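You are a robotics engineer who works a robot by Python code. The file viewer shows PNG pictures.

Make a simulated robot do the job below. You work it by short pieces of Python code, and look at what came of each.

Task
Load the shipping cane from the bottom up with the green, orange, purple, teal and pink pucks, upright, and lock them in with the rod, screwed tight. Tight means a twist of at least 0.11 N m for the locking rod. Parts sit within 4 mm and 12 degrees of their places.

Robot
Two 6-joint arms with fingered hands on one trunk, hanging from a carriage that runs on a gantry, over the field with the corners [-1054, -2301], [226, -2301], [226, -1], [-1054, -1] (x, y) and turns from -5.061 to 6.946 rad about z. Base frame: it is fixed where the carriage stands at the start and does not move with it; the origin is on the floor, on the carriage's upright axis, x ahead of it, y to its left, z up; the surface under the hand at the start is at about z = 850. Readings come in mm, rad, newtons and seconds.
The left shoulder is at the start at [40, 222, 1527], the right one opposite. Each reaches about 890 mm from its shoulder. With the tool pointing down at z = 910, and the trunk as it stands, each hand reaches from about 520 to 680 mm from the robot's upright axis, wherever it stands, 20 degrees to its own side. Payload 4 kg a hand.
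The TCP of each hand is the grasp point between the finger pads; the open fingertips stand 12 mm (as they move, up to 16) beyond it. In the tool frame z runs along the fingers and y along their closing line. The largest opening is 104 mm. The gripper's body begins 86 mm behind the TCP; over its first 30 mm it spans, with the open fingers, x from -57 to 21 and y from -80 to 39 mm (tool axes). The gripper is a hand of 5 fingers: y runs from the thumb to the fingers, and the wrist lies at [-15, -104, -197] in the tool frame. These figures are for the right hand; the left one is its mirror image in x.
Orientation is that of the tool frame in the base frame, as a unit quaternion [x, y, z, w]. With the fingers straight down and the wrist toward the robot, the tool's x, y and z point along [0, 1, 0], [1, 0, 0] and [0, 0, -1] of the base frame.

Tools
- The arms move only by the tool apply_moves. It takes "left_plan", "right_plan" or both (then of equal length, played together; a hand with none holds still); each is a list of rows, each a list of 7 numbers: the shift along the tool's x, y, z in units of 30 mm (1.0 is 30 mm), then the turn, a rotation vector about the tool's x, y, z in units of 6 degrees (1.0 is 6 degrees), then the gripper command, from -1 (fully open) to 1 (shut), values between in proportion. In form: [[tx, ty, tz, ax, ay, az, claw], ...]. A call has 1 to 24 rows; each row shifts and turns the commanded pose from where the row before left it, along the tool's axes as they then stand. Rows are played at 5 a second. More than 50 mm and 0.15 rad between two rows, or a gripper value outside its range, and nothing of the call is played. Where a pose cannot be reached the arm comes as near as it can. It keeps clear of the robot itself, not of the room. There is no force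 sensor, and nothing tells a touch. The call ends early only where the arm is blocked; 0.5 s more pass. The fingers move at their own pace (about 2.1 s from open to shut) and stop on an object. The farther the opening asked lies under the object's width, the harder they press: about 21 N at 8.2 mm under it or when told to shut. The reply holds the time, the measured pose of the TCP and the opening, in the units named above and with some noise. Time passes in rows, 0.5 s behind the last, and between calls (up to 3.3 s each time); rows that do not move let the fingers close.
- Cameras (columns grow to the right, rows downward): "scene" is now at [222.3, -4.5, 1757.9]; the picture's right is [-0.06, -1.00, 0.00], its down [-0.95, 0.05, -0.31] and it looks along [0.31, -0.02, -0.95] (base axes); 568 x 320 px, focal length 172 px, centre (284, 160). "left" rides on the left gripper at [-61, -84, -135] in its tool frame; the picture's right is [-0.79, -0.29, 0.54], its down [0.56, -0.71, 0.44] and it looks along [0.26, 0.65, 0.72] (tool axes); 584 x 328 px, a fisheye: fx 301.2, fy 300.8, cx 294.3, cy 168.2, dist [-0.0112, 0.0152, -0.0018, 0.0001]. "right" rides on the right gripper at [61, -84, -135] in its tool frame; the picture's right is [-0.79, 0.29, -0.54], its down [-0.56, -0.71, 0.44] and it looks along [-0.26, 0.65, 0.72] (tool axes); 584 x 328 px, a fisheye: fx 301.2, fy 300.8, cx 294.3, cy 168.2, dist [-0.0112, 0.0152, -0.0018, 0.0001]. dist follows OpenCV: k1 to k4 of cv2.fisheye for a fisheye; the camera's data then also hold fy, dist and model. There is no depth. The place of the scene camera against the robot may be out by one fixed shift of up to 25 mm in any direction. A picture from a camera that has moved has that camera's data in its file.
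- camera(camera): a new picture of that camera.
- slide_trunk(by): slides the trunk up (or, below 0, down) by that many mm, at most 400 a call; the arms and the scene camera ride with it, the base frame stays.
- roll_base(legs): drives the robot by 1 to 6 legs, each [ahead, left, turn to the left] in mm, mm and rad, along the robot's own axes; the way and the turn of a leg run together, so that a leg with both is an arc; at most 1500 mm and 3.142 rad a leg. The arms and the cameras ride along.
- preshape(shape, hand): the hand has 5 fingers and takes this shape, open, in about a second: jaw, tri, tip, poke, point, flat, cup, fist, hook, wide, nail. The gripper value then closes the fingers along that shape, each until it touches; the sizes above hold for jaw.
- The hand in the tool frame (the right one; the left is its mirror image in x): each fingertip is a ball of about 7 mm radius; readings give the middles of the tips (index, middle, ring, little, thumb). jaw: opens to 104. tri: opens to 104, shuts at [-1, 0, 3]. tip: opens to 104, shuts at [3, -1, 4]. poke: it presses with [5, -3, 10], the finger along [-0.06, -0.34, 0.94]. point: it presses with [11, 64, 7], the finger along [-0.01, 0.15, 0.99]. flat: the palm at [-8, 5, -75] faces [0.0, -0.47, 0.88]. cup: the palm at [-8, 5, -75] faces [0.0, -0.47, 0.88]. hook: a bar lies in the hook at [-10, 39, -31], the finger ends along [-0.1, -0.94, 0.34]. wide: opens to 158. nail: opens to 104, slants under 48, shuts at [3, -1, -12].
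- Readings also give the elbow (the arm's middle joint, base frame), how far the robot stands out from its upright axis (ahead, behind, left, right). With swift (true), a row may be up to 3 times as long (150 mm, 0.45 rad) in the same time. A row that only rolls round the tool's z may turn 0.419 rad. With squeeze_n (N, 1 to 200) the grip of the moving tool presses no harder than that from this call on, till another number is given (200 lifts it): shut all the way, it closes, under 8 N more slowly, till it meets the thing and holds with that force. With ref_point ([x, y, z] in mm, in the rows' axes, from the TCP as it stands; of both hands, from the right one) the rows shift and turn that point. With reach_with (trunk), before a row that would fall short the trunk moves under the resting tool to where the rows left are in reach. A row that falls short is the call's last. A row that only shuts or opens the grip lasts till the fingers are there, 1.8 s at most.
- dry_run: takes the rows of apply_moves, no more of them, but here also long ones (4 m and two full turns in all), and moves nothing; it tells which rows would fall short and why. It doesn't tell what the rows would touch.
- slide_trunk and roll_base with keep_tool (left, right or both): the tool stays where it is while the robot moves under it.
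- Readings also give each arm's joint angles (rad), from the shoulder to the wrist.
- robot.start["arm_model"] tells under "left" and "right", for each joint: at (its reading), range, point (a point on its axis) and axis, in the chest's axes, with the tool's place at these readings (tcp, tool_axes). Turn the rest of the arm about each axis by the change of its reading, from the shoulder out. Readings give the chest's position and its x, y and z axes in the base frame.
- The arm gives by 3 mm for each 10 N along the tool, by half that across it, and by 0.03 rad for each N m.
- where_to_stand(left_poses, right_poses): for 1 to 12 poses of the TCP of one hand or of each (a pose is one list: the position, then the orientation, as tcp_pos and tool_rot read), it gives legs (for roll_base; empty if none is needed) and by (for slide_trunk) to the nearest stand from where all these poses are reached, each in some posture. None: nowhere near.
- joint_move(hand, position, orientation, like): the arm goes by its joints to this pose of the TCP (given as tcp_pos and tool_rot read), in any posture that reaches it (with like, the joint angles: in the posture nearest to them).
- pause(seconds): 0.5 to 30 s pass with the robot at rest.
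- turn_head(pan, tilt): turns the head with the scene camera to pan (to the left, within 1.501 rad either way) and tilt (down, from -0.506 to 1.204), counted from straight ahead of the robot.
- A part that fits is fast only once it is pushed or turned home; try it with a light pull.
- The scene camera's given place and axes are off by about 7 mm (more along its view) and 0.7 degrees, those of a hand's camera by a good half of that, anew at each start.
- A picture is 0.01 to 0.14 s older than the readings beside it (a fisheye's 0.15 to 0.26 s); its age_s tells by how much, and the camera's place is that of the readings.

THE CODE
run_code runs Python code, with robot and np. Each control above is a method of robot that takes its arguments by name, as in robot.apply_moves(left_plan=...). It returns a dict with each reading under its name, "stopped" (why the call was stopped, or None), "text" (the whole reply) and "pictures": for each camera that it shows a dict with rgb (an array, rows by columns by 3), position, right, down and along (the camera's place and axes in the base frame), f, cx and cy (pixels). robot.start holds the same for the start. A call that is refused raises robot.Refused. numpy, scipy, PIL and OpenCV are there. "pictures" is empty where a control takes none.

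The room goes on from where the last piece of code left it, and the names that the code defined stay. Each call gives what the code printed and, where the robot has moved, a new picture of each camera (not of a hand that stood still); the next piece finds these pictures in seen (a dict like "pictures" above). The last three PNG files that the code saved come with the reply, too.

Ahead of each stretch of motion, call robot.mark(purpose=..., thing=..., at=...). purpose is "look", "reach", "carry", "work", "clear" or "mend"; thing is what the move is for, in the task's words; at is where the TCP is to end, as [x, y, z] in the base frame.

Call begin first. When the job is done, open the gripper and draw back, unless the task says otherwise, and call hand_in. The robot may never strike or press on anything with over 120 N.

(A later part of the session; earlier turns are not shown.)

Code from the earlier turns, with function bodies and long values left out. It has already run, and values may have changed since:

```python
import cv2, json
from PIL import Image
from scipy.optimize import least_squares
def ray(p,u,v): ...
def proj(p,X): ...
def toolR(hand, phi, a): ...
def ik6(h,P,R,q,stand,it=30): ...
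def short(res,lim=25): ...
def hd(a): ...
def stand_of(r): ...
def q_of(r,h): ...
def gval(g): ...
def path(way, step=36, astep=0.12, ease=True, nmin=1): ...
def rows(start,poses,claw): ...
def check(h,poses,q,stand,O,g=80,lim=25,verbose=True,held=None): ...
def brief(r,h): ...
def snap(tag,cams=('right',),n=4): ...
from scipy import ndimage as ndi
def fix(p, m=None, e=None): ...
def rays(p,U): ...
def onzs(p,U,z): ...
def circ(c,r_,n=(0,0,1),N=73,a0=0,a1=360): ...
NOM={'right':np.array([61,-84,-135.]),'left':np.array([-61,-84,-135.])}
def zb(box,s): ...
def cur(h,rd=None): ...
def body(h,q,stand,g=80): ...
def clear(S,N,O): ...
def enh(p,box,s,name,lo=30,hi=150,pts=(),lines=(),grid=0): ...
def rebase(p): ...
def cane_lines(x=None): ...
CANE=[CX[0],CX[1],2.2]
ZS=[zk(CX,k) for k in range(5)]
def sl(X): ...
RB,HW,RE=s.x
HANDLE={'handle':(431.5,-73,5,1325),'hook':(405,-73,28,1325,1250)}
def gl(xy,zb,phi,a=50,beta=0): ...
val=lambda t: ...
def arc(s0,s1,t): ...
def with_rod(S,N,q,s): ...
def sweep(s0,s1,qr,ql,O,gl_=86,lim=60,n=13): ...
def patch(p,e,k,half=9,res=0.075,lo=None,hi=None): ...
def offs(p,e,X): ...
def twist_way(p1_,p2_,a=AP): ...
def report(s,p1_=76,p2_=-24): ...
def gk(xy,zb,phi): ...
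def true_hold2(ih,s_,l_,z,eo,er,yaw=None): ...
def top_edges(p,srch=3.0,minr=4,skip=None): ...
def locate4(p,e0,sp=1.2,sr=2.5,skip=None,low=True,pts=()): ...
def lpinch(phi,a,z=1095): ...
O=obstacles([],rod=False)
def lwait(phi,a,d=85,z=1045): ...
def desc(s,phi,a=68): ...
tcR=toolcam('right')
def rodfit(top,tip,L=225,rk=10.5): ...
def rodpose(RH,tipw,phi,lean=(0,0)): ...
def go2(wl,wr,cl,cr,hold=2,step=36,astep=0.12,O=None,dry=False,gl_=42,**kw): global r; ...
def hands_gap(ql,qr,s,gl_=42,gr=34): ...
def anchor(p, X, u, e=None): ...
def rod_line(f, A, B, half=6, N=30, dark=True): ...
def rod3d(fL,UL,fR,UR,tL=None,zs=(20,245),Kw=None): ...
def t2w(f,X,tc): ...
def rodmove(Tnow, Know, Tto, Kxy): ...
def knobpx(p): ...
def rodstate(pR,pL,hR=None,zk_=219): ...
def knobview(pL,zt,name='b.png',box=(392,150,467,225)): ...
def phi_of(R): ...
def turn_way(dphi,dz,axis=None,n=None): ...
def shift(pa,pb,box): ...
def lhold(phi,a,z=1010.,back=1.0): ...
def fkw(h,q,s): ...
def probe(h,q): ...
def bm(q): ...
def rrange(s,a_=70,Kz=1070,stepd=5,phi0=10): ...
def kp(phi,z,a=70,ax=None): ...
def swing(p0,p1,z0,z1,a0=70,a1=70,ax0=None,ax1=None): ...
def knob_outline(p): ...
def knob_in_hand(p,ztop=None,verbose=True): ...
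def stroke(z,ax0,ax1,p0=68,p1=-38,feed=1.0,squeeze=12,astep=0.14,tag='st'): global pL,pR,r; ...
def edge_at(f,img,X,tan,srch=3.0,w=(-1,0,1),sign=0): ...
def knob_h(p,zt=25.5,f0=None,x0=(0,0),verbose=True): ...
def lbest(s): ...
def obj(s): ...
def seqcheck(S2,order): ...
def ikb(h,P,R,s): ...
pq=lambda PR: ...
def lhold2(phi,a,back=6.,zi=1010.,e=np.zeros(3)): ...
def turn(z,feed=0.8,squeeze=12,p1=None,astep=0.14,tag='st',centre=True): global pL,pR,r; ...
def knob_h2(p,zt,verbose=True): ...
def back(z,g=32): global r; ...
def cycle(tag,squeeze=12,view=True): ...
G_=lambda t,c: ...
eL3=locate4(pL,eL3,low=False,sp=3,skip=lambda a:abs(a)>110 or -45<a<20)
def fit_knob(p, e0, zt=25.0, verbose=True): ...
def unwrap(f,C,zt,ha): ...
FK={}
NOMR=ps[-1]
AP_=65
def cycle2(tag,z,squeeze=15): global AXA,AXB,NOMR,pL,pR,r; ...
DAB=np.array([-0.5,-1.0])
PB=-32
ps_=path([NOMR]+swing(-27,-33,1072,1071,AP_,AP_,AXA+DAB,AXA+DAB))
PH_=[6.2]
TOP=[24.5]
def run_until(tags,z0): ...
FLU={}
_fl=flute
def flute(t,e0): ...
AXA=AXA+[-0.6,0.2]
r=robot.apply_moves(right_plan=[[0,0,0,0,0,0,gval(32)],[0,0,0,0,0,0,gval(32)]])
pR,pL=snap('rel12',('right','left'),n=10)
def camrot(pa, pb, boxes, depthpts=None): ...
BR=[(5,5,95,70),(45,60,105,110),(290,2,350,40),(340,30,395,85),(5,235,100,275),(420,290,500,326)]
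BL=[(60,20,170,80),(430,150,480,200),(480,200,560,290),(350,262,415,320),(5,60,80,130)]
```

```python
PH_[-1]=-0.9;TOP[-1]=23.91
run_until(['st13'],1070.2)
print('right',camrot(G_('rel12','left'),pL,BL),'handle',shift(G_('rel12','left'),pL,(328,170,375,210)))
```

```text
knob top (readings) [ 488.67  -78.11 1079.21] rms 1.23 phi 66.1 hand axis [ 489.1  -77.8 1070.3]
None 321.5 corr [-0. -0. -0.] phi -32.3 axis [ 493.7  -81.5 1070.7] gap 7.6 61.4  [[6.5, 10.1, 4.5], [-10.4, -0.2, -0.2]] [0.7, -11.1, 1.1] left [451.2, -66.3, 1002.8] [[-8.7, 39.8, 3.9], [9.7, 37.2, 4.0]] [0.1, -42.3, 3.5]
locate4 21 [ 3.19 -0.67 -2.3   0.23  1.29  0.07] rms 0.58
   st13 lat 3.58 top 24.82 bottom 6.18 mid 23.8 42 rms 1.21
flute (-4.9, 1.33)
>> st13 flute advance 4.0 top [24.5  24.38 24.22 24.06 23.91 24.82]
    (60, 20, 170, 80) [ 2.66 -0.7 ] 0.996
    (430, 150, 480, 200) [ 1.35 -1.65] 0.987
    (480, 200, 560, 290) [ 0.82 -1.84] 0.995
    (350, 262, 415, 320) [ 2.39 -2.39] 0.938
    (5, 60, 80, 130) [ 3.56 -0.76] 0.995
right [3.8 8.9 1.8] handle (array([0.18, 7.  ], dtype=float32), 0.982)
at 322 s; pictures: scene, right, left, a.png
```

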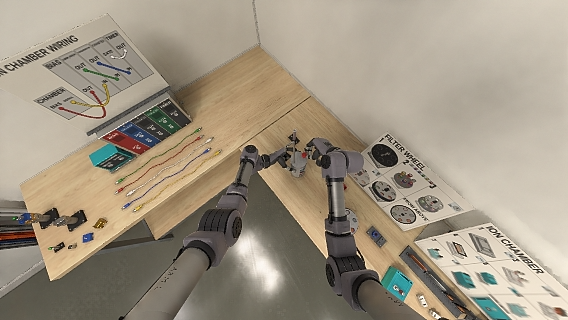

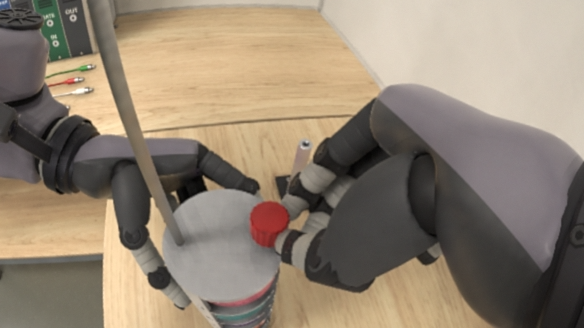

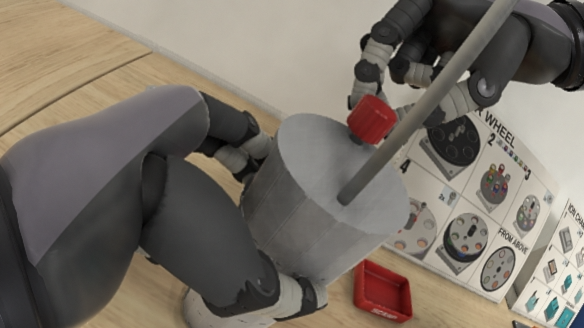

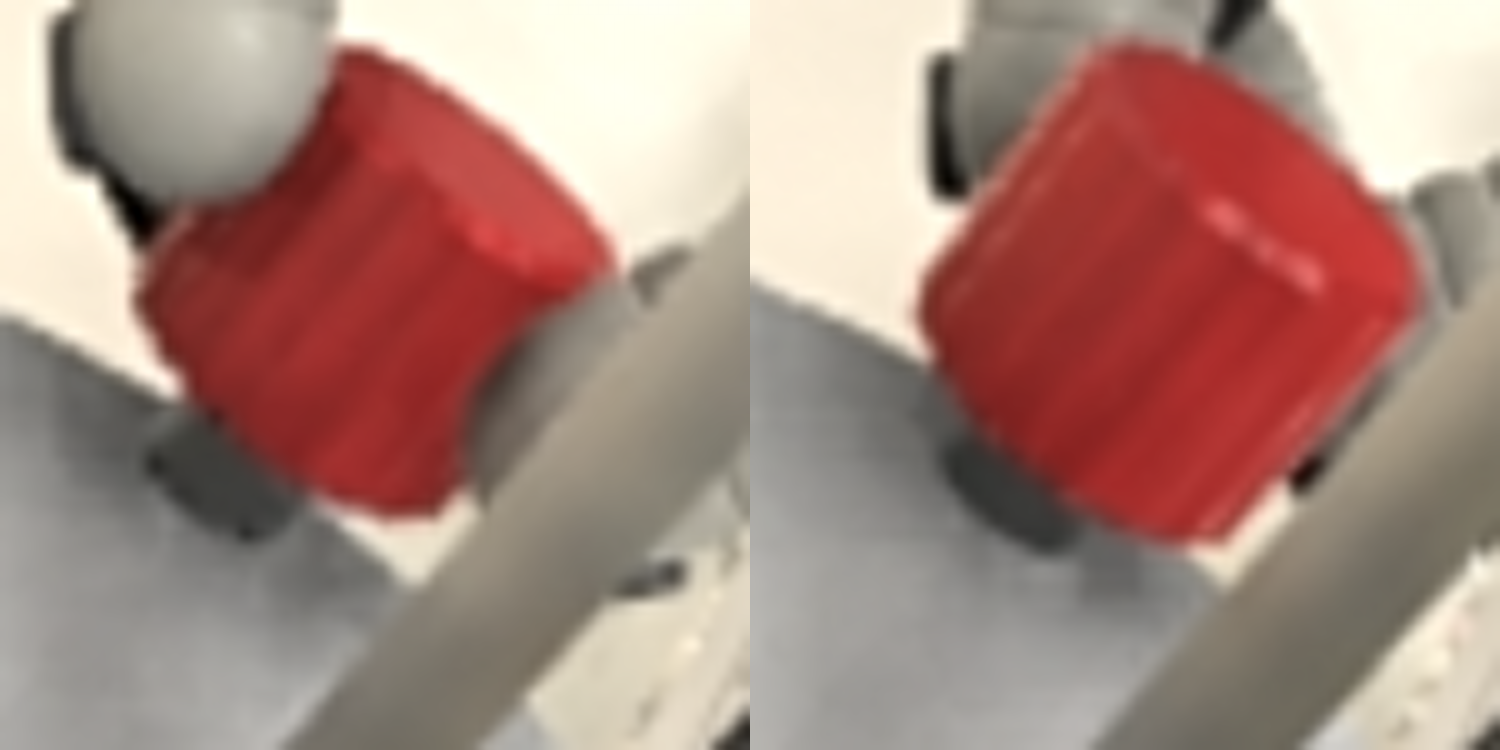

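```python
r=robot.apply_moves(right_plan=[[0,0,0,0,0,0,gval(36)],[0,0,0,0,0,0,gval(36)],[0,0,0,0,0,0,gval(36)]]);brief(r,'right');brief(r,'left');print(r['left_fingertips'])
pR,pL=snap('rel13',('right','left'),n=10);rebase(pR);rebase(pL);print(flute('rel13',eL3))
kx=knob_in_hand(pR,1079.3)
print(camrot(G_('rel12','left'),pL,BL),'handle',shift(G_('rel12','left'),pL,(328,170,375,210)),'base',shift(G_('rel12','left'),pL,(168,280,215,326)))
Image.fromarray(np.hstack([enh(G_(t,'left'),(330,90,405,165),10,'a.png',lo=0,hi=170) for t in ('rel12','rel13')])).save('a.png')
Image.fromarray(np.vstack([np.hstack([G_('rel12',c)['rgb'] for c in('left','right')]),np.hstack([G_('rel13',c)['rgb'] for c in('left','right')])])).resize((1752,984),Image.BICUBIC).save('b.png')
```

```text
None t 323.6 right [489.3, -80.0, 1072.9] [0.27, 0.938, 0.059, -0.208] gap 36.2 q [0.023, -0.157, 0.0, 1.77, 0.278, -1.161, 0.014] stand [ 102.1   -403.2   1573.1      0.952]
None t 323.6 left [454.3, -70.6, 1003.6] [0.419, 0.73, -0.275, 0.465] gap 61.9 q [0.478, -0.197, 0.0, 0.637, 1.216, -1.042, -0.581] stand [ 102.1   -403.2   1573.1      0.952]
[[-8.8, 42.0, 4.0], [10.1, 36.9, 3.8], [27.7, -3.8, -65.1], [43.3, -6.7, -70.7], [0.0, -40.7, 2.7]]
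locate4 22 [-0.34  2.14 -1.54 -0.6   2.25  0.2 ] rms 0.39
   rel13 lat 4.12 top 24.01 bottom 6.98 mid 23.79 42 rms 0.62
(-5.5, 1.08)
knob top (readings) [ 489.03  -79.44 1079.25] rms 0.63 phi -32.2 hand axis [ 489.3  -80.5 1069.3]
    (60, 20, 170, 80) [ 0.78 -2.05] 0.99
    (430, 150, 480, 200) [ 1.06 -0.57] 0.994
    (480, 200, 560, 290) [ 0.56 -0.19] 0.991
    (350, 262, 415, 320) [ 0.24 -0.71] 0.99
    (5, 60, 80, 130) [-0.76 -1.33] 0.933
[-2.   4.6  0.5] handle (array([1.79, 1.  ], dtype=float32), 0.991) base (array([-0.7 , -0.21], dtype=float32), 0.984)
at 324 s; pictures: scene, right, left, a.png, b.png
```

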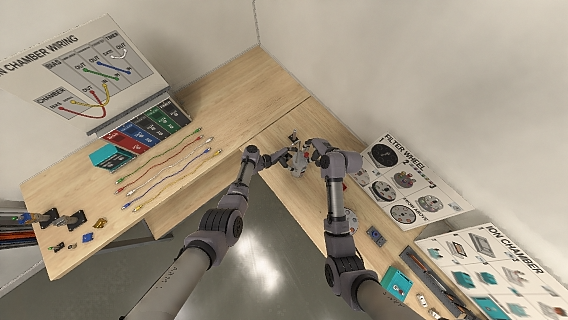

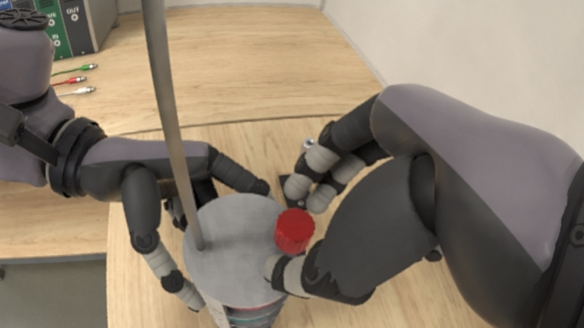

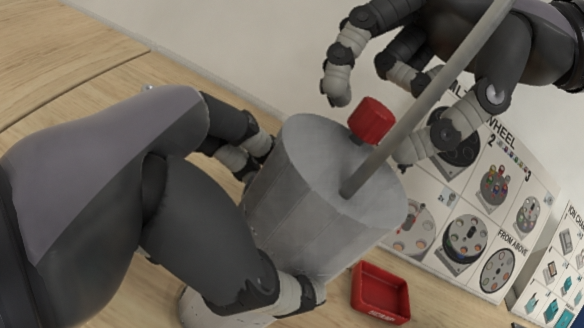

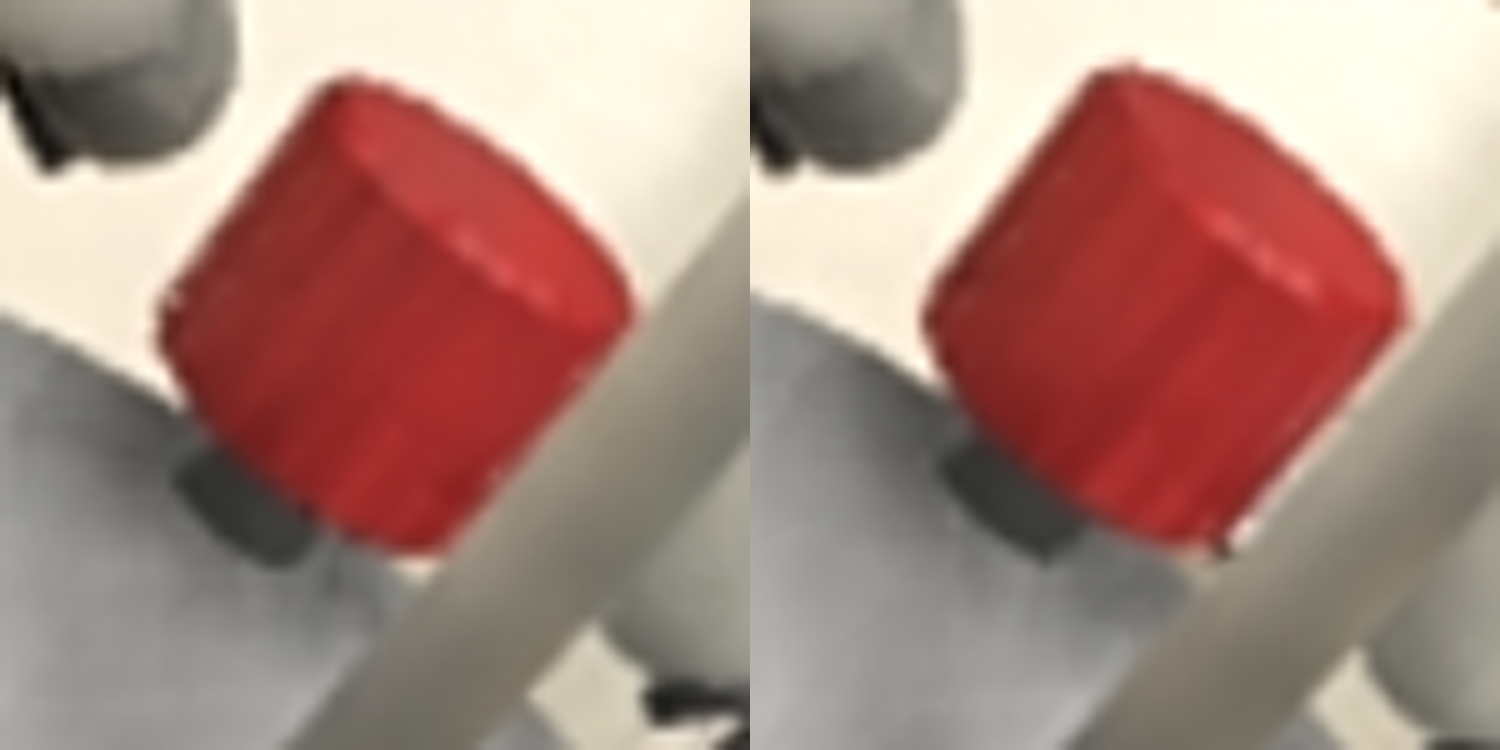

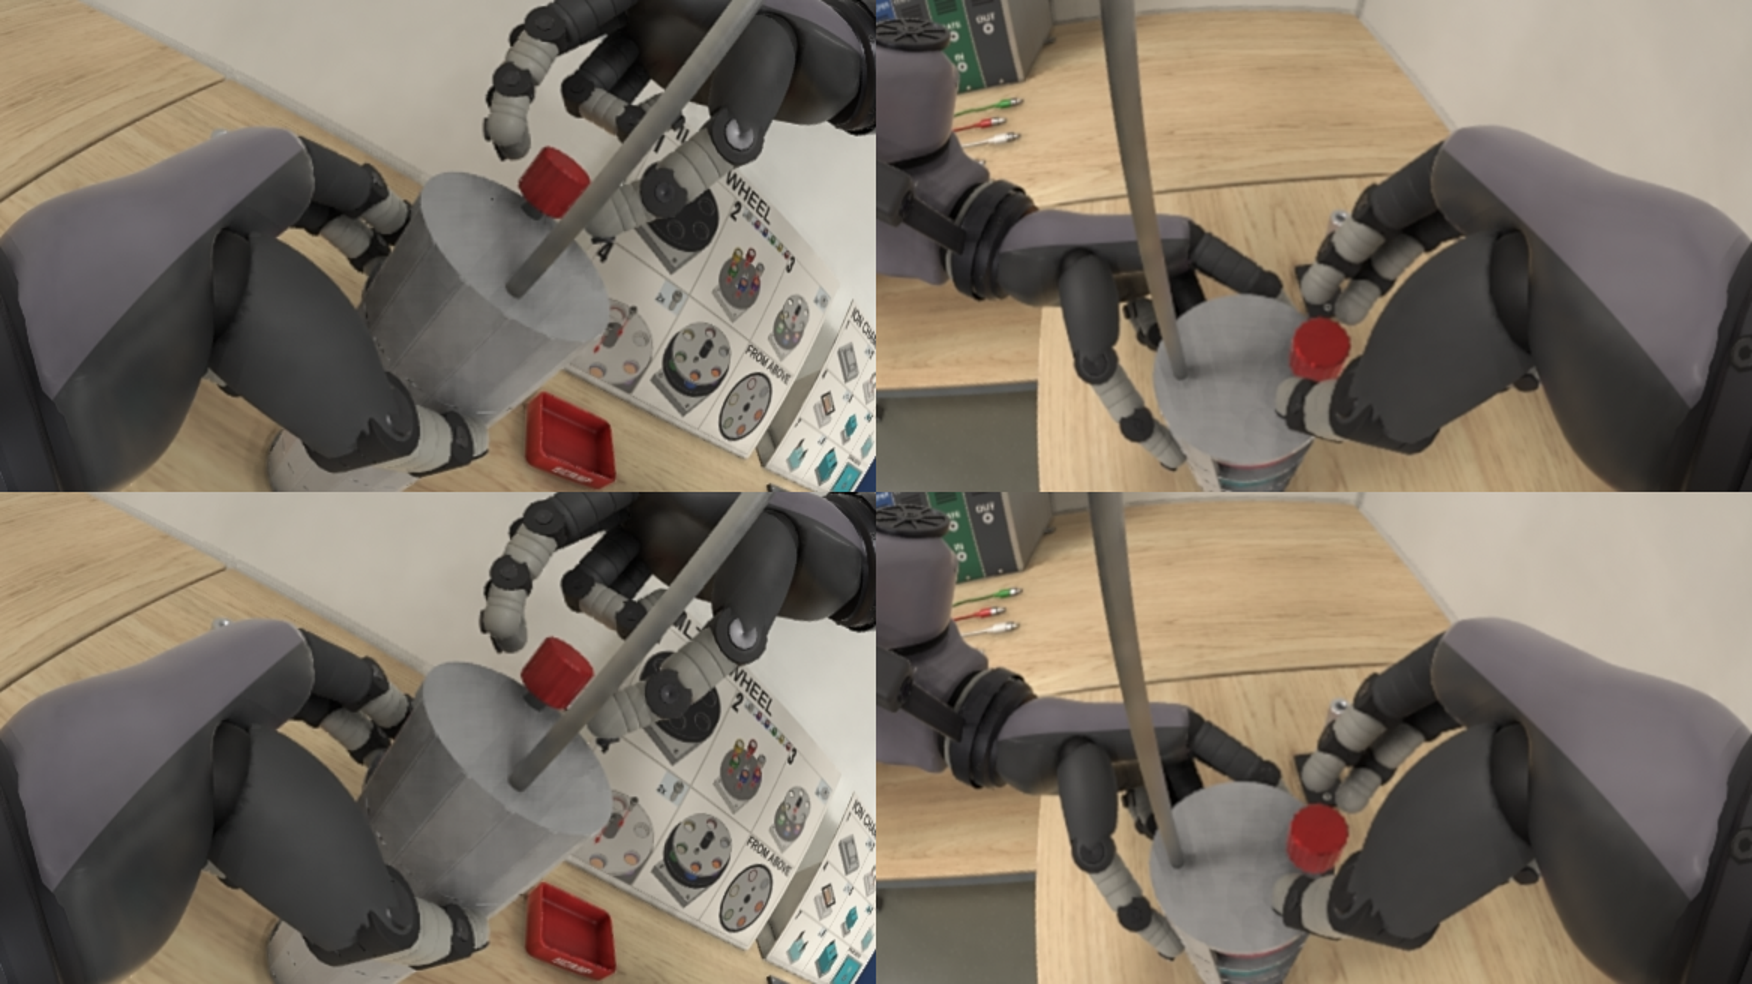

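```python
K0=np.array([-3.2,-1.4,3.7])
a=NOMR[0]+NOMR[1]@K0;act=cur('right');aa=act[0]+act[1]@K0;off=aa-a;print('nominal',a.round(1),'actual',aa.round(1))
tgt=np.array([489.0,-78.9,1070.4])-off
ps=path([NOMR]+swing(PB,8,a[2],tgt[2],AP_,72,a[:2],tgt[:2]),astep=0.14)
ps2=path([ps[-1]]+swing(8,-23,tgt[2],tgt[2],72,72,tgt[:2],tgt[:2]),astep=0.08)
print(robot.dry_run(right_plan=rows(NOMR,ps+ps2,gval(32)))['text'].split('\n')[0])
r=robot.apply_moves(right_plan=rows(NOMR,ps,gval(32))+[[0,0,0,0,0,0,gval(32)]]*2);NOMR=ps[-1];brief(r,'right')
pR,pL=snap('pre14',('right','left'),n=10);rebase(pR);rebase(pL);print(flute('pre14',eL3));kx=knob_in_hand(pR,1079.3)
Image.fromarray(np.hstack([enh(pR,(255,190,330,265),10,'a.png',lo=0,hi=190),enh(pL,(320,80,395,155),10,'a.png',lo=0,hi=190)])).save('a.png')
```

```text
nominal [ 489.7  -78.4 1069.4] actual [ 490.2  -81.4 1068.9]
every row is in reach
None t 325.9 right [486.6, -75.7, 1074.5] [-0.067, 0.985, -0.011, -0.156] gap 32.3 q [0.234, -0.063, 0.0, 1.588, 0.572, -1.501, -0.588] stand [ 102.2   -403.2   1573.1      0.952]
locate4 20 [ 2.9   1.16 -2.21  1.01  2.2   0.22] rms 0.63
   pre14 lat 4.44 top 23.76 bottom 7.25 mid 23.81 37 rms 0.78
(-4.8, 1.62)
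knob top (readings) [ 488.43  -79.47 1079.29] rms 0.41 phi 7.7 hand axis [ 488.5  -77.5 1070.2]
at 326 s; pictures: scene, right, a.png
```

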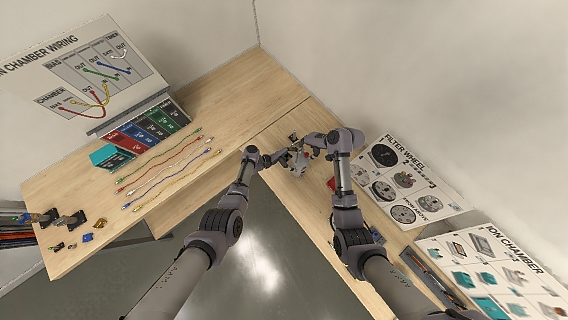

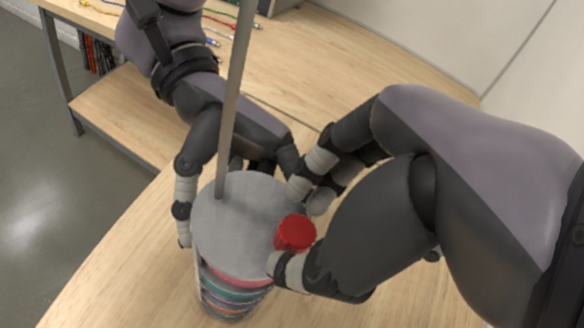

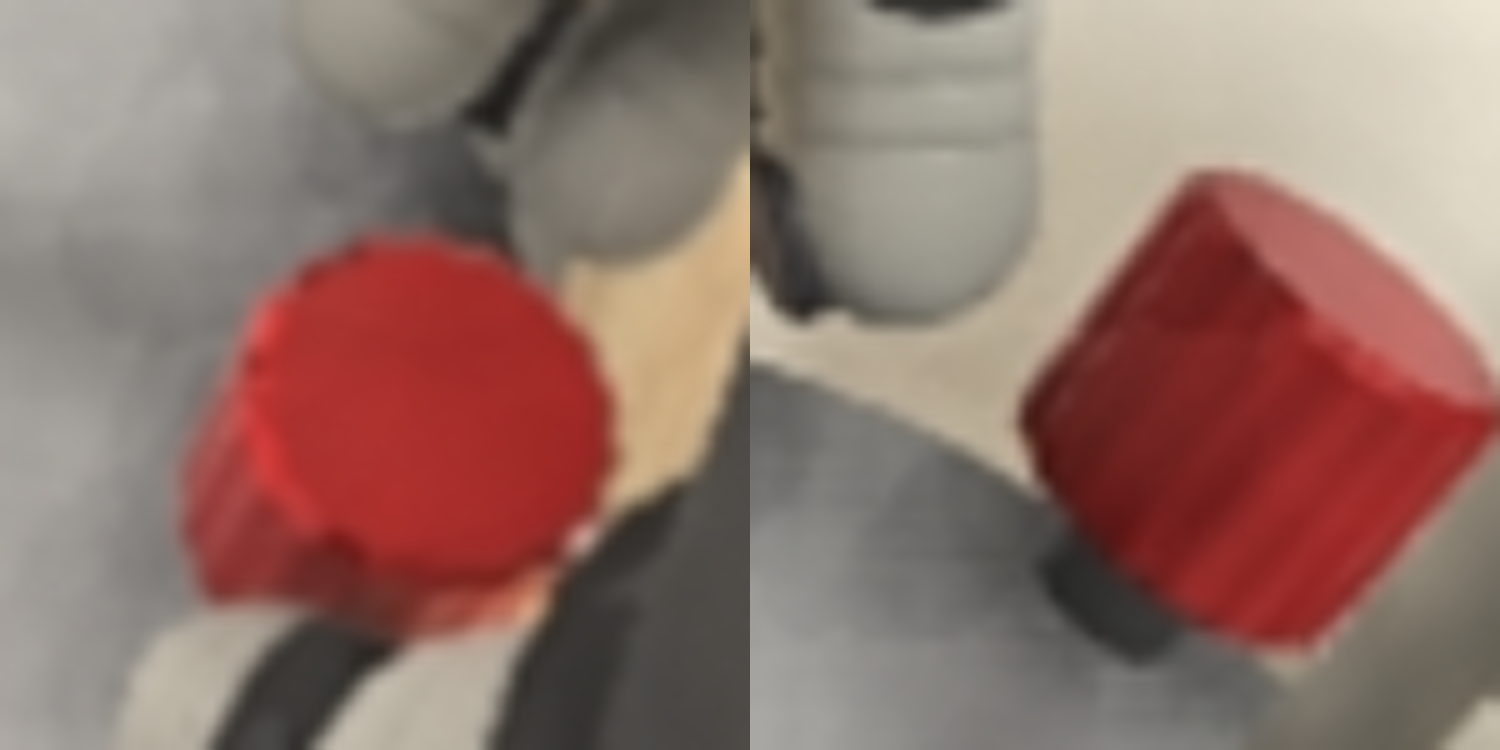

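```python
tgt=tgt+[-0.1,-1.7,0.1];G=kp(8,tgt[2],72,tgt[:2])
ps=path([G]+swing(8,-23,tgt[2],tgt[2],72,72,tgt[:2],tgt[:2]),astep=0.08)
r=robot.apply_moves(right_plan=rows(NOMR,[G],gval(28))+[[0,0,0,0,0,0,1.0],[0,0,0,0,0,0,1.0]]+rows(G,ps,1.0),squeeze_n=21);NOMR=ps[-1]
P,R=cur('right');print(r['stopped'],r['time'],'phi',phi_of(R).round(2),'axis',(P+R@K0).round(1),'gap',r['right_finger_gap'],r['left_finger_gap'],r['right_fingertips'],r['left_tcp_pos'],r['left_tool_rot'],r['left_fingertips'])
pR,pL=snap('st14',('right','left'),n=10);rebase(pR);rebase(pL);print(flute('st14',eL3))
print(camrot(G_('pre14','left'),pL,BL),'handle',shift(G_('pre14','left'),pL,(328,170,375,210)))
Image.fromarray(np.hstack([enh(G_(t,'left'),(330,85,405,160),10,'a.png',lo=0,hi=170) for t in ('pre14','st14')])).save('a.png')
```

```text
None 329.4 phi -22.7 axis [ 489.   -79.6 1070.5] gap 10.1 61.2 [[5.9, 7.7, 3.2], [-9.9, 11.9, 4.9], [-27.0, -4.9, -65.5], [-43.3, -7.7, -70.1], [-2.3, -18.3, 3.0]] [454.8, -68.6, 1003.6] [0.422, 0.729, -0.273, 0.465] [[-8.9, 42.9, 3.9], [10.0, 37.8, 3.6], [27.7, -3.8, -65.1], [43.3, -6.7, -70.7], [1.3, -39.0, 3.4]]
locate4 19 [-1.97  1.86 -1.07 -0.05  2.4   0.13] rms 0.54
   st14 lat 4.95 top 23.99 bottom 7.17 mid 23.88 35 rms 0.6
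(-6.6, 2.31)
    (60, 20, 170, 80) [-1.31  0.83] 0.925
    (430, 150, 480, 200) [-1.21 -0.04] 0.992
    (480, 200, 560, 290) [-0.93 -0.43] 0.98
    (350, 262, 415, 320) [-0.87  0.24] 0.992
    (5, 60, 80, 130) [-0.67  0.82] 0.992
[ 0.3 -3.3 -2.9] handle (array([-2.79, -1.45], dtype=float32), 0.985)
at 329 s; pictures: scene, right, a.png
```

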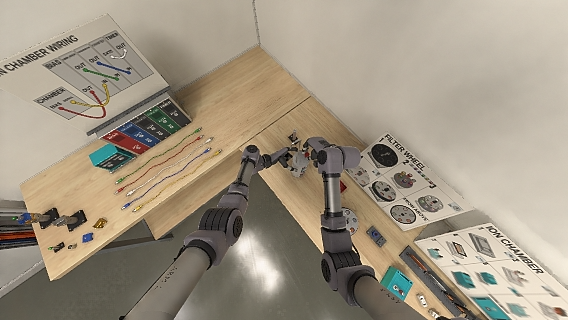

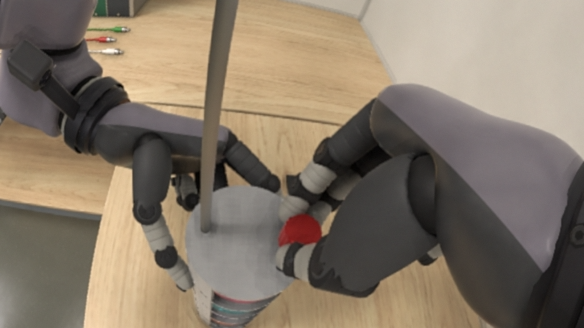

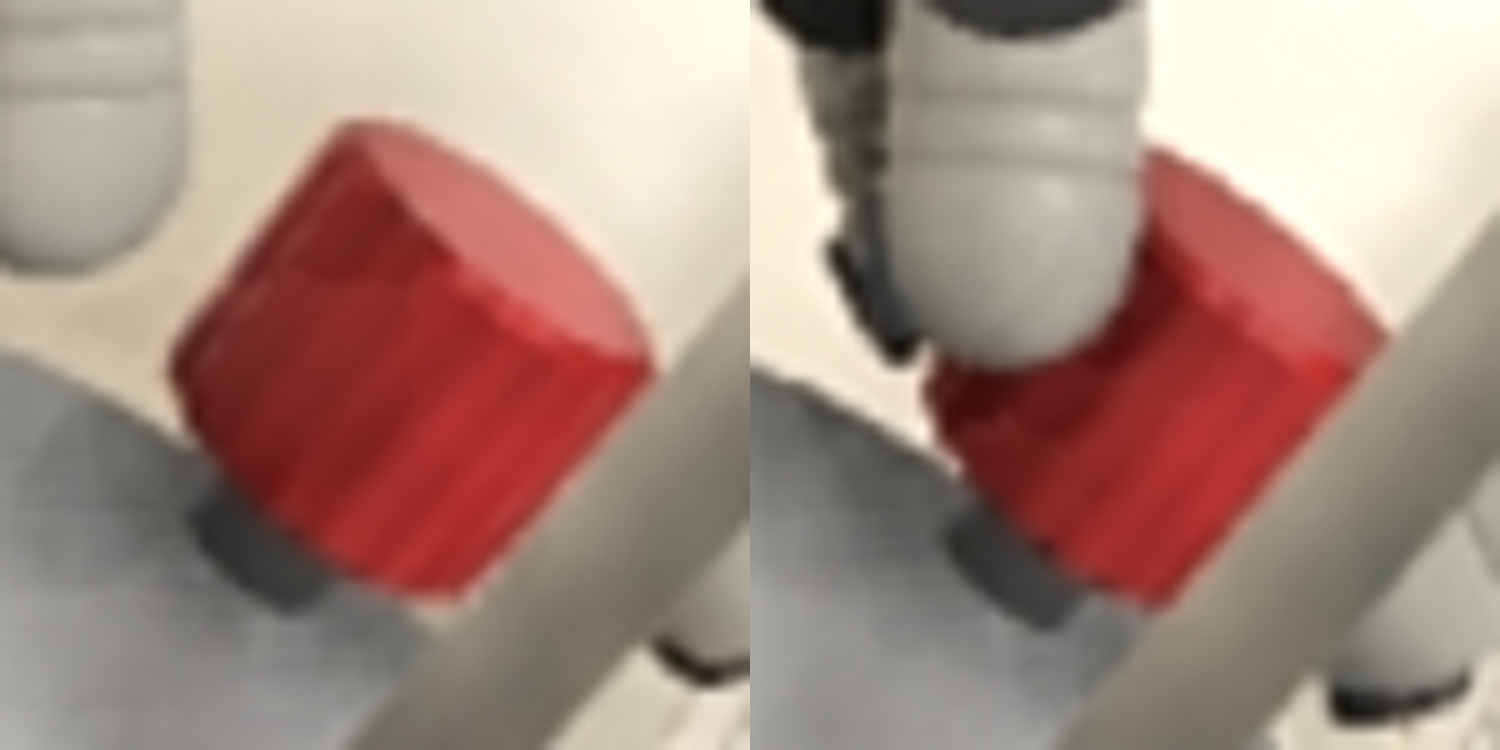

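```python
r=robot.apply_moves(right_plan=[[0,0,0,0,0,0,gval(40)],[0,0,0,0,0,0,gval(40)]]);brief(r,'right');brief(r,'left')
pR,pL=snap('rel14',('right','left'),n=10);rebase(pR);rebase(pL);print(flute('rel14',eL3))
def camdelta(pa,pb,mask,plane):
    # 6-dof motion of a hand camera from dense alignment on known planes
    f=fix(pa);vv,uu=np.nonzero(mask);U=np.c_[uu,vv].astype(float);d=rays(f,U);X=plane(f['position'],d,U)
    hp=lambda p:(lambda g:ndi.gaussian_filter(g,0.8)-ndi.gaussian_filter(g,5))(np.log(p['rgbf'].mean(2)+5))
    A=hp(pa)[vv,uu];B=ndi.spline_filter(hp(pb))
    def res(e):
        Q=proj(fix(pa,None,e),X);return (ndi.map_coordinates(B,[Q[:,1],Q[:,0]],order=3,prefilter=False,mode='nearest')-A)/0.01
    s=least_squares(res,np.zeros(6),loss='soft_l1',diff_step=None,x_scale=1.0,jac=lambda e:np.stack([(res(e+np.eye(6)[i]*.05)-res(e-np.eye(6)[i]*.05))/.1 for i in range(6)],1))
    J=s.jac;sd=np.sqrt(np.diag(np.linalg.inv(J.T@J))*np.mean(s.fun**2))*4;print('shift mm',s.x[:3].round(2),'turn mrad',s.x[3:].round(2),'+-',sd[3:].round(2),'rms',np.sqrt(np.mean(s.fun**2)).round(2));return s.x
def poly(*ps):
    m=np.zeros((328,584),np.uint8)
    for p in ps: cv2.fillPoly(m,[np.array(p,np.int32)],1)
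    return m>0
tab=lambda c,d,U:c+d*((850-c[2])/d[:,2])[:,None]
mR=poly([(250,8),(355,25),(380,75),(355,105),(315,130),(290,165),(250,130),(240,100)],[(95,75),(135,45),(165,6),(200,6),(195,110),(130,95)],[(92,320),(112,200),(128,230),(160,285),(185,322)],[(290,300),(380,312),(400,280),(440,285),(470,322),(280,322)],[(8,150),(60,150),(100,170),(95,205),(8,200)])
mR[145:210,:105]=False
eR_=camdelta(G_('st14','right'),pR,mR,tab)
def tabL(c,d,U):
    X=tab(c,d,U);n=np.array([1,0,-0.5]);t=((664-425)-c@n)/(d@n);Xb=c+d*t[:,None];b=(U[:,0]>425)&(U[:,1]<300)&(U[:,1]>150)
    X[b]=Xb[b];return X
mL=poly([(6,20),(60,8),(140,50),(130,80),(80,110),(6,140)],[(440,170),(520,170),(545,200),(530,250),(490,285),(425,245)],[(335,300),(345,270),(348,300),(410,324),(335,324)],[(85,324),(140,275),(165,290),(165,324)],[(420,275),(470,305),(470,324),(420,324)])
eL_=camdelta(G_('st14','left'),pL,mL,tabL)
A_=pR['rgb'].copy();A_[mR]=A_[mR]*0.6+[0,80,0];B_=pL['rgb'].copy();B_[mL]=B_[mL]*0.6+[0,80,0];Image.fromarray(np.hstack([A_,B_])).save('a.png')
for t in ('pre14','st14','rel14'):
    d=G_(t,'left')['read'];print(t,d['right_joint angles'],d['left_joint angles'])
```

```text
None t 331.3 right [488.4, -78.1, 1073.8] [0.196, 0.968, 0.032, -0.155] gap 40.0 q [0.063, -0.183, 0.0, 1.752, 0.239, -1.239, -0.164] stand [ 102.3   -403.2   1573.1      0.952]
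None t 331.3 left [454.6, -68.6, 1003.3] [0.421, 0.729, -0.272, 0.466] gap 61.2 q [0.48, -0.197, 0.0, 0.635, 1.222, -1.045, -0.59] stand [ 102.3   -403.2   1573.1      0.952]
locate4 23 [-1.6   2.11 -1.65 -0.32  2.16  0.16] rms 0.45
   rel14 lat 4.72 top 23.91 bottom 7.04 mid 23.78 38 rms 0.85
(-5.7, 1.01)
shift mm [1.61 2.81 0.35] turn mrad [ -3.31   3.29 -13.72] +- [0.75 0.91 0.54] rms 2.16
shift mm [-0.5  -0.27 -0.48] turn mrad [ 0.68 -1.63  2.05] +- [0.06 0.17 0.08] rms 0.92
pre14 [0.234, -0.063, 0.0, 1.588, 0.572, -1.501, -0.588] [0.478, -0.197, 0.0, 0.635, 1.218, -1.044, -0.585]
st14 [0.063, -0.183, 0.0, 1.754, 0.243, -1.239, -0.171] [0.483, -0.197, 0.0, 0.63, 1.22, -1.045, -0.59]
rel14 [0.063, -0.183, 0.0, 1.752, 0.239, -1.239, -0.164] [0.48, -0.197, 0.0, 0.635, 1.222, -1.045, -0.59]
at 331 s; pictures: scene, right, a.png
```

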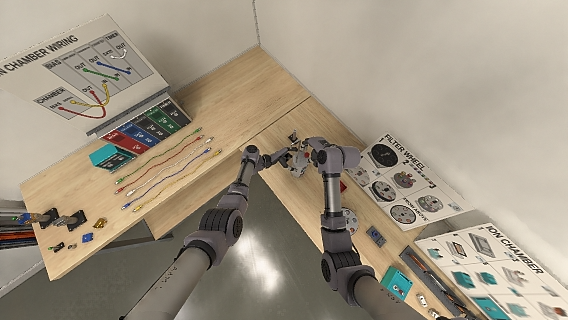

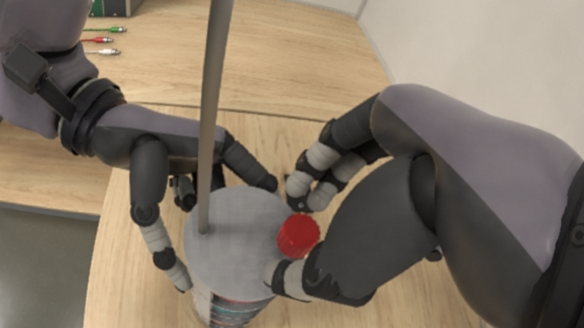

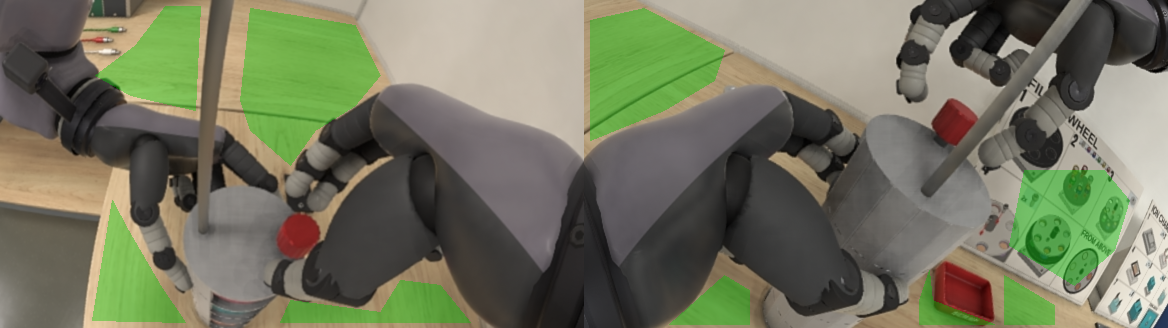

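```python
S2=stand_of(r);CN=np.r_[np.array(CANE[:2])+[2.5,-4.5],0]
Pl,Rl=cur('left');wl=[(Pl+hd(120)*55+[0,0,8],Rl),(Pl+hd(122)*125+[0,0,45],Rl)]
ps=path([(Pl,Rl)]+wl,step=24);q=check('left',ps,q_of(r,'left'),S2,{**HANDLE,'tube':O['tube']},g=96);print(bm(q),robot.dry_run(left_plan=rows((Pl,Rl),ps,gval(96)))['text'].split('\n')[0])
Pr,Rr=cur('right');out=[]
for P_ in ([600,-110,1110],[600,-60,1110],[620,-80,1080],[590,-130,1130],[620,-120,1100]):
  for ph,a_ in ((10,55),(25,55),(25,65),(40,60),(10,65),(0,50),(20,45)):
    R=toolR('right',ph,a_);P=np.array(P_,float);q,er,m=ik6('right',P,R,q_of(r,'right'),S2)
    if er>0.5 or min(m,bm(q))<0.05: continue
    U=proj(tcR,(np.array([CN+[30,0,855],CN+[30,0,1075]])-P)@R);cam=P+R@NOM['right']-CN
    if U[:,1].max()<320 and U[:,0].max()<275: print(P_,ph,a_,round(m,2),U.round().tolist(),'cam heading',np.degrees(np.arctan2(cam[1],cam[0])).round(),'dist',np.hypot(*cam[:2]).round(),'z',cam[2].round(),short(clear(*body('right',q,S2,40),O),50))
```

```text
7 rows; joint margin 0.22 err 0.0 q [ 0.51 -0.01  0.79  1.28 -1.23 -0.44] {'handle': (19.5, 'thumb', 0)}
0.26422231559545056 every row is in reach
[600, -110, 1110] 10 55 0.37 [[238.0, 270.0], [197.0, 167.0]] cam heading -31.0 dist 213.0 z 1256.0 {}
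[600, -110, 1110] 25 55 0.23 [[255.0, 259.0], [226.0, 151.0]] cam heading -26.0 dist 223.0 z 1256.0 {'wall': (42.5, 'housing')}
[600, -110, 1110] 25 65 0.27 [[226.0, 245.0], [218.0, 137.0]] cam heading -31.0 dist 207.0 z 1258.0 {}
[600, -110, 1110] 40 60 0.18 [[260.0, 246.0], [255.0, 135.0]] cam heading -23.0 dist 223.0 z 1257.0 {'wall': (47.0, 'housing')}
[600, -110, 1110] 10 65 0.42 [[209.0, 255.0], [187.0, 150.0]] cam heading -36.0 dist 194.0 z 1258.0 {}
[600, -110, 1110] 0 50 0.47 [[245.0, 287.0], [185.0, 189.0]] cam heading -33.0 dist 214.0 z 1253.0 {}
[600, -60, 1110] 10 55 0.43 [[220.0, 299.0], [159.0, 209.0]] cam heading -19.0 dist 191.0 z 1256.0 {}
[600, -60, 1110] 25 65 0.35 [[200.0, 266.0], [169.0, 167.0]] cam heading -18.0 dist 186.0 z 1258.0 {}
[600, -60, 1110] 10 65 0.46 [[188.0, 283.0], [145.0, 192.0]] cam heading -23.0 dist 169.0 z 1258.0 {}
[600, -60, 1110] 0 50 0.51 [[232.0, 318.0], [156.0, 237.0]] cam heading -20.0 dist 192.0 z 1253.0 {}
[620, -80, 1080] 10 55 0.41 [[211.0, 273.0], [145.0, 158.0]] cam heading -22.0 dist 217.0 z 1226.0 {'wall': (41.8, 'housing')}
[620, -80, 1080] 25 65 0.42 [[199.0, 239.0], [172.0, 114.0]] cam heading -22.0 dist 212.0 z 1228.0 {}
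[620, -80, 1080] 10 65 0.51 [[182.0, 256.0], [136.0, 137.0]] cam heading -26.0 dist 196.0 z 1228.0 {}
[620, -80, 1080] 0 50 0.55 [[218.0, 294.0], [134.0, 188.0]] cam heading -24.0 dist 218.0 z 1223.0 {'wall': (46.4, 'housing')}
[590, -130, 1130] 10 55 0.33 [[253.0, 268.0], [224.0, 171.0]] cam heading -37.0 dist 216.0 z 1276.0 {}
[590, -130, 1130] 25 55 0.15 [[271.0, 260.0], [253.0, 159.0]] cam heading -32.0 dist 223.0 z 1276.0 {}
[590, -130, 1130] 25 65 0.21 [[241.0, 247.0], [243.0, 148.0]] cam heading -38.0 dist 210.0 z 1278.0 {}
[590, -130, 1130] 10 65 0.38 [[223.0, 253.0], [212.0, 156.0]] cam heading -43.0 dist 199.0 z 1278.0 {}
[590, -130, 1130] 0 50 0.45 [[258.0, 282.0], [212.0, 188.0]] cam heading -39.0 dist 218.0 z 1273.0 {}
[620, -120, 1100] 10 55 0.38 [[229.0, 256.0], [184.0, 144.0]] cam heading -31.0 dist 235.0 z 1246.0 {'wall': (41.8, 'housing')}
[620, -120, 1100] 25 55 0.29 [[250.0, 243.0], [219.0, 127.0]] cam heading -26.0 dist 245.0 z 1246.0 {'wall': (22.5, 'housing')}
[620, -120, 1100] 25 65 0.29 [[222.0, 229.0], [213.0, 111.0]] cam heading -31.0 dist 230.0 z 1248.0 {}
[620, -120, 1100] 10 65 0.44 [[200.0, 240.0], [175.0, 125.0]] cam heading -35.0 dist 216.0 z 1248.0 {}
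[620, -120, 1100] 0 50 0.48 [[233.0, 274.0], [169.0, 169.0]] cam heading -32.0 dist 237.0 z 1243.0 {'wall': (46.4, 'housing')}
at 331 s; pictures: scene
```

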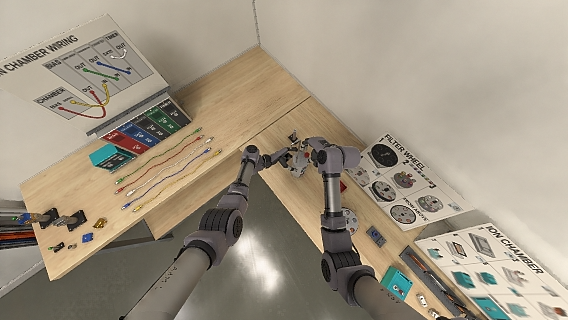

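```python
FR=(np.array([610,-78,1092.]),toolR('right',10,60))
robot.mark(purpose='clear',thing='shipping cane',at=[float(v) for v in FR[0]])
up=[(Pr+[0,0,7],Rr),(Pr+[4,-2,18],Rr),(Pr+[12,-4,27],Rr)]
r=robot.apply_moves(left_plan=[[0,0,0,0,0,0,gval(96)]]*3,right_plan=rows((Pr,Rr),up,gval(44)));print(r['left_finger_gap'],r['right_finger_gap'])
if r['left_finger_gap']<88: r=robot.apply_moves(left_plan=[[0,0,0,0,0,0,gval(96)]]);print(r['left_finger_gap'])
Pl,Rl=cur('left');wl=[(Pl+hd(120)*55+[0,0,8],Rl),(Pl+hd(122)*125+[0,0,45],Rl)]
go2(wl,[(np.array([555,-82,1103.]),toolR('right',-8,66)),FR],gval(96),gval(70),step=24,hold=3,O=O,gl_=96)
pS,pR,pL=snap('end',('scene','right','left'),n=10);rebase(pR);rebase(pL)
enh(pR,(110,110,290,310),6,'a.png',lo=0,hi=200)
```

```text
82.7 42.2
97.1
7 rows; joint margin 0.22 err 0.0 q [ 0.5  -0.01  0.8   1.28 -1.23 -0.44] {'cane': (6.6, 'ring', 0), 'handle': (20.1, 'thumb', 0)}
7 rows; joint margin 0.3 err 0.0 q [ 0.63  0.21  0.98  0.97 -1.54 -0.72] {'cane': (41.1, 'thumb', 0)}
left stopped None t 335.2 err [ 0.7  2.7 -0.7] [1.2 0.2 0.2] P [ 389.9   38.1 1048. ] gap 97.1 q [ 0.517 -0.01   0.777  1.29  -1.232 -0.452]
right stopped None t 335.2 err [0.4 1.3 0.7] [-0.8 -0.1 -4.2] P [ 610.4  -76.7 1092.7] gap 70.4 q [ 0.628  0.206  0.974  0.97  -1.541 -0.721]
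at 335 s; pictures: scene, right, left, a.png
```

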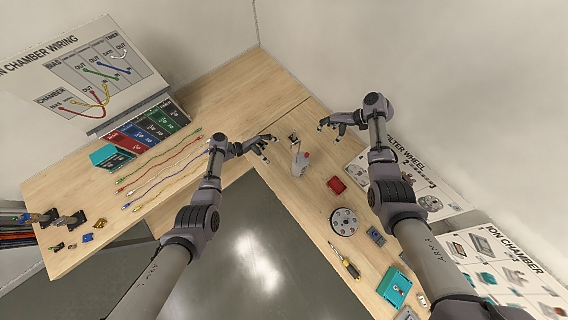

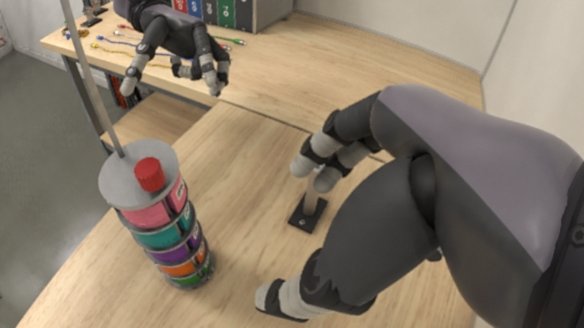

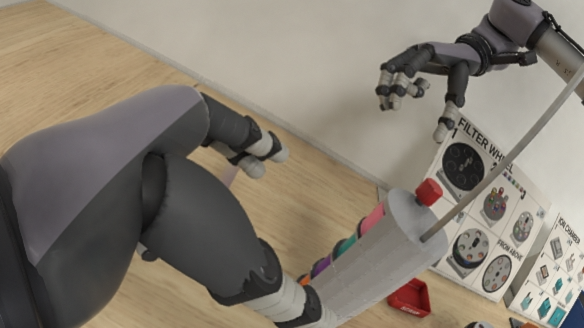

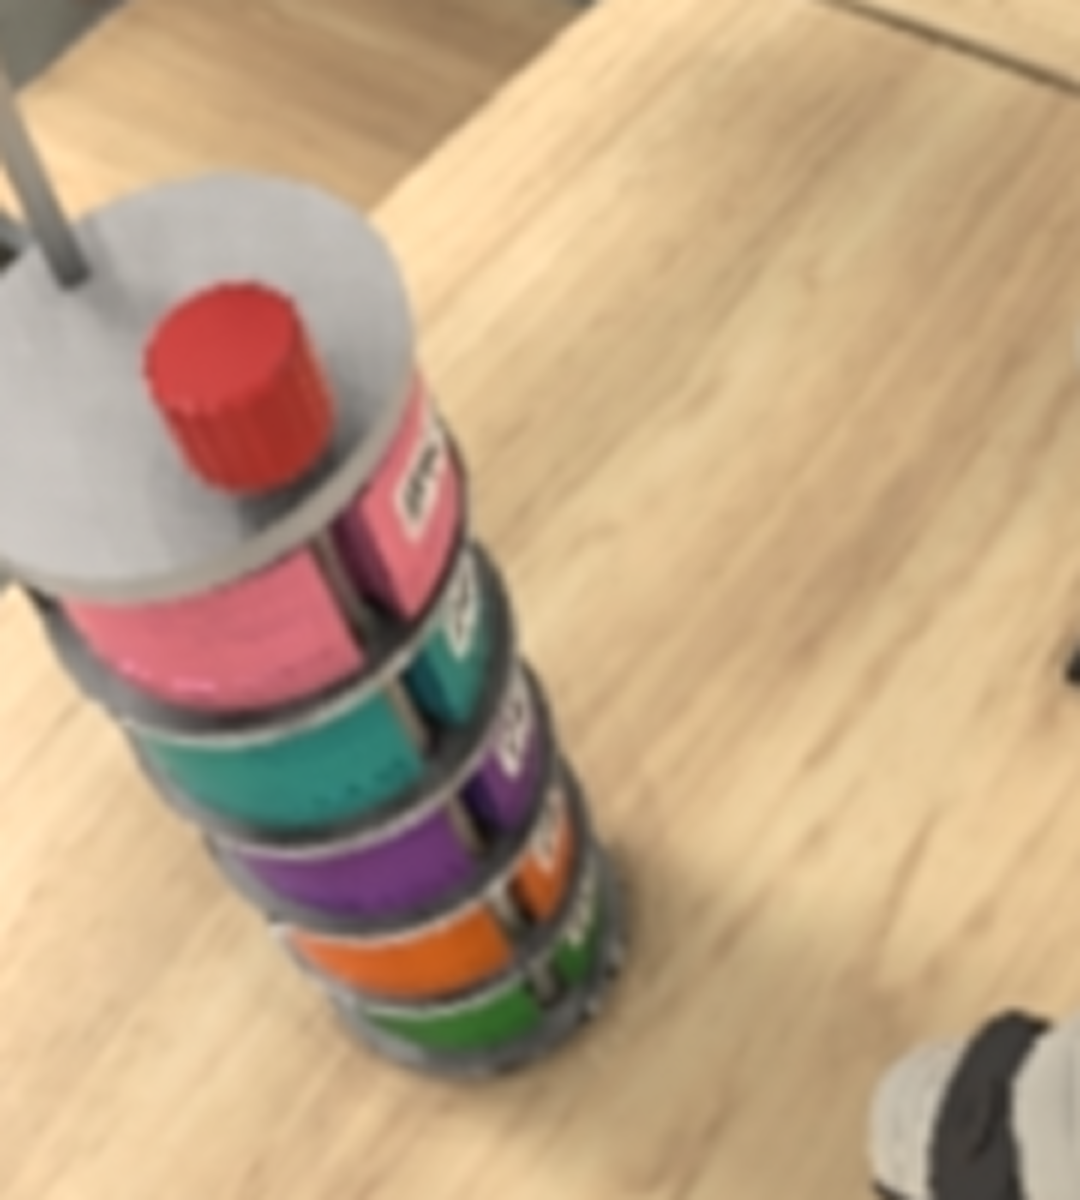

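```python
e=locate4(pR,[-2.5,3.5,-2,0,0,0.],low=False,sp=3,skip=lambda a:a>150 or a<-160)
e=locate4(pR,e,low=True,sp=2,skip=lambda a:a>150 or a<-160)
f=fix(pR,None,e);g=pR['rgbf'].astype(float);chroma=g.max(2)-g.min(2)
L_=[]
for k,nm in enumerate(['green','orange','purple','teal','pink']):
    E=[]
    for an in list(np.arange(-80,-20,4.))+list(np.arange(12,40,4.)):
        X=np.r_[CANE[:2],ZS[k]+0.7]+hd(an)*RB;u,nn,a=edge_at(f,chroma,X,hd(an+90),srch=3.5)
        if a>6: E.append((X,u,nn))
    s=least_squares(lambda x:((proj(f,np.array([e_[0] for e_ in E])+[x[0],x[1],0])-np.array([e_[1] for e_ in E]))*np.array([e_[2] for e_ in E])).sum(1)/0.3,[0,0],loss='soft_l1')
    print(nm,'offset from the shelf middle',s.x.round(1),len(E),'rms',np.sqrt(np.mean(s.fun**2)).round(1))
    L_+=[(circ([*CANE[:2],ZS[k]+0.7],RB,a0=-100,a1=55),(255,255,255)),(circ([*CANE[:2],ZS[k]],37.1,a0=-100,a1=55),(255,255,0))]
hb=onzs(f,zb((110,110,290,310),6)([(72,272)]),1053.7)[0];kt=onzs(f,zb((110,110,290,310),6)([(222,345)]),1077.5)[0];print('cane heading',np.degrees(np.arctan2(*(kt-hb)[1::-1])).round(1),'cane shift',(-e[:2]).round(1))
enh(f,(90,130,230,300),7,'a.png',lo=0,hi=200,lines=L_+cane_lines()[15:17])
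Image.fromarray(pS['rgb'][100:300,220:450]).resize((1150,1000),Image.BICUBIC).save('s.png')
```

```text
locate4 46 [-6.33  4.47 -2.99 -1.07  0.2   0.09] rms 0.41
locate4 97 [-6.33  4.53 -2.27 -2.14 -1.6   0.08] rms 0.67
green offset from the shelf middle [2.3 4.5] 22 rms 7.0
orange offset from the shelf middle [-0.7  0.1] 22 rms 0.3
purple offset from the shelf middle [ 3.5 -2.7] 22 rms 5.2
teal offset from the shelf middle [-1.6  0.2] 22 rms 3.3
pink offset from the shelf middle [0.9 2. ] 22 rms 0.5
cane heading -9.1 cane shift [ 6.3 -4.5]
at 335 s; pictures: a.png, s.png
```

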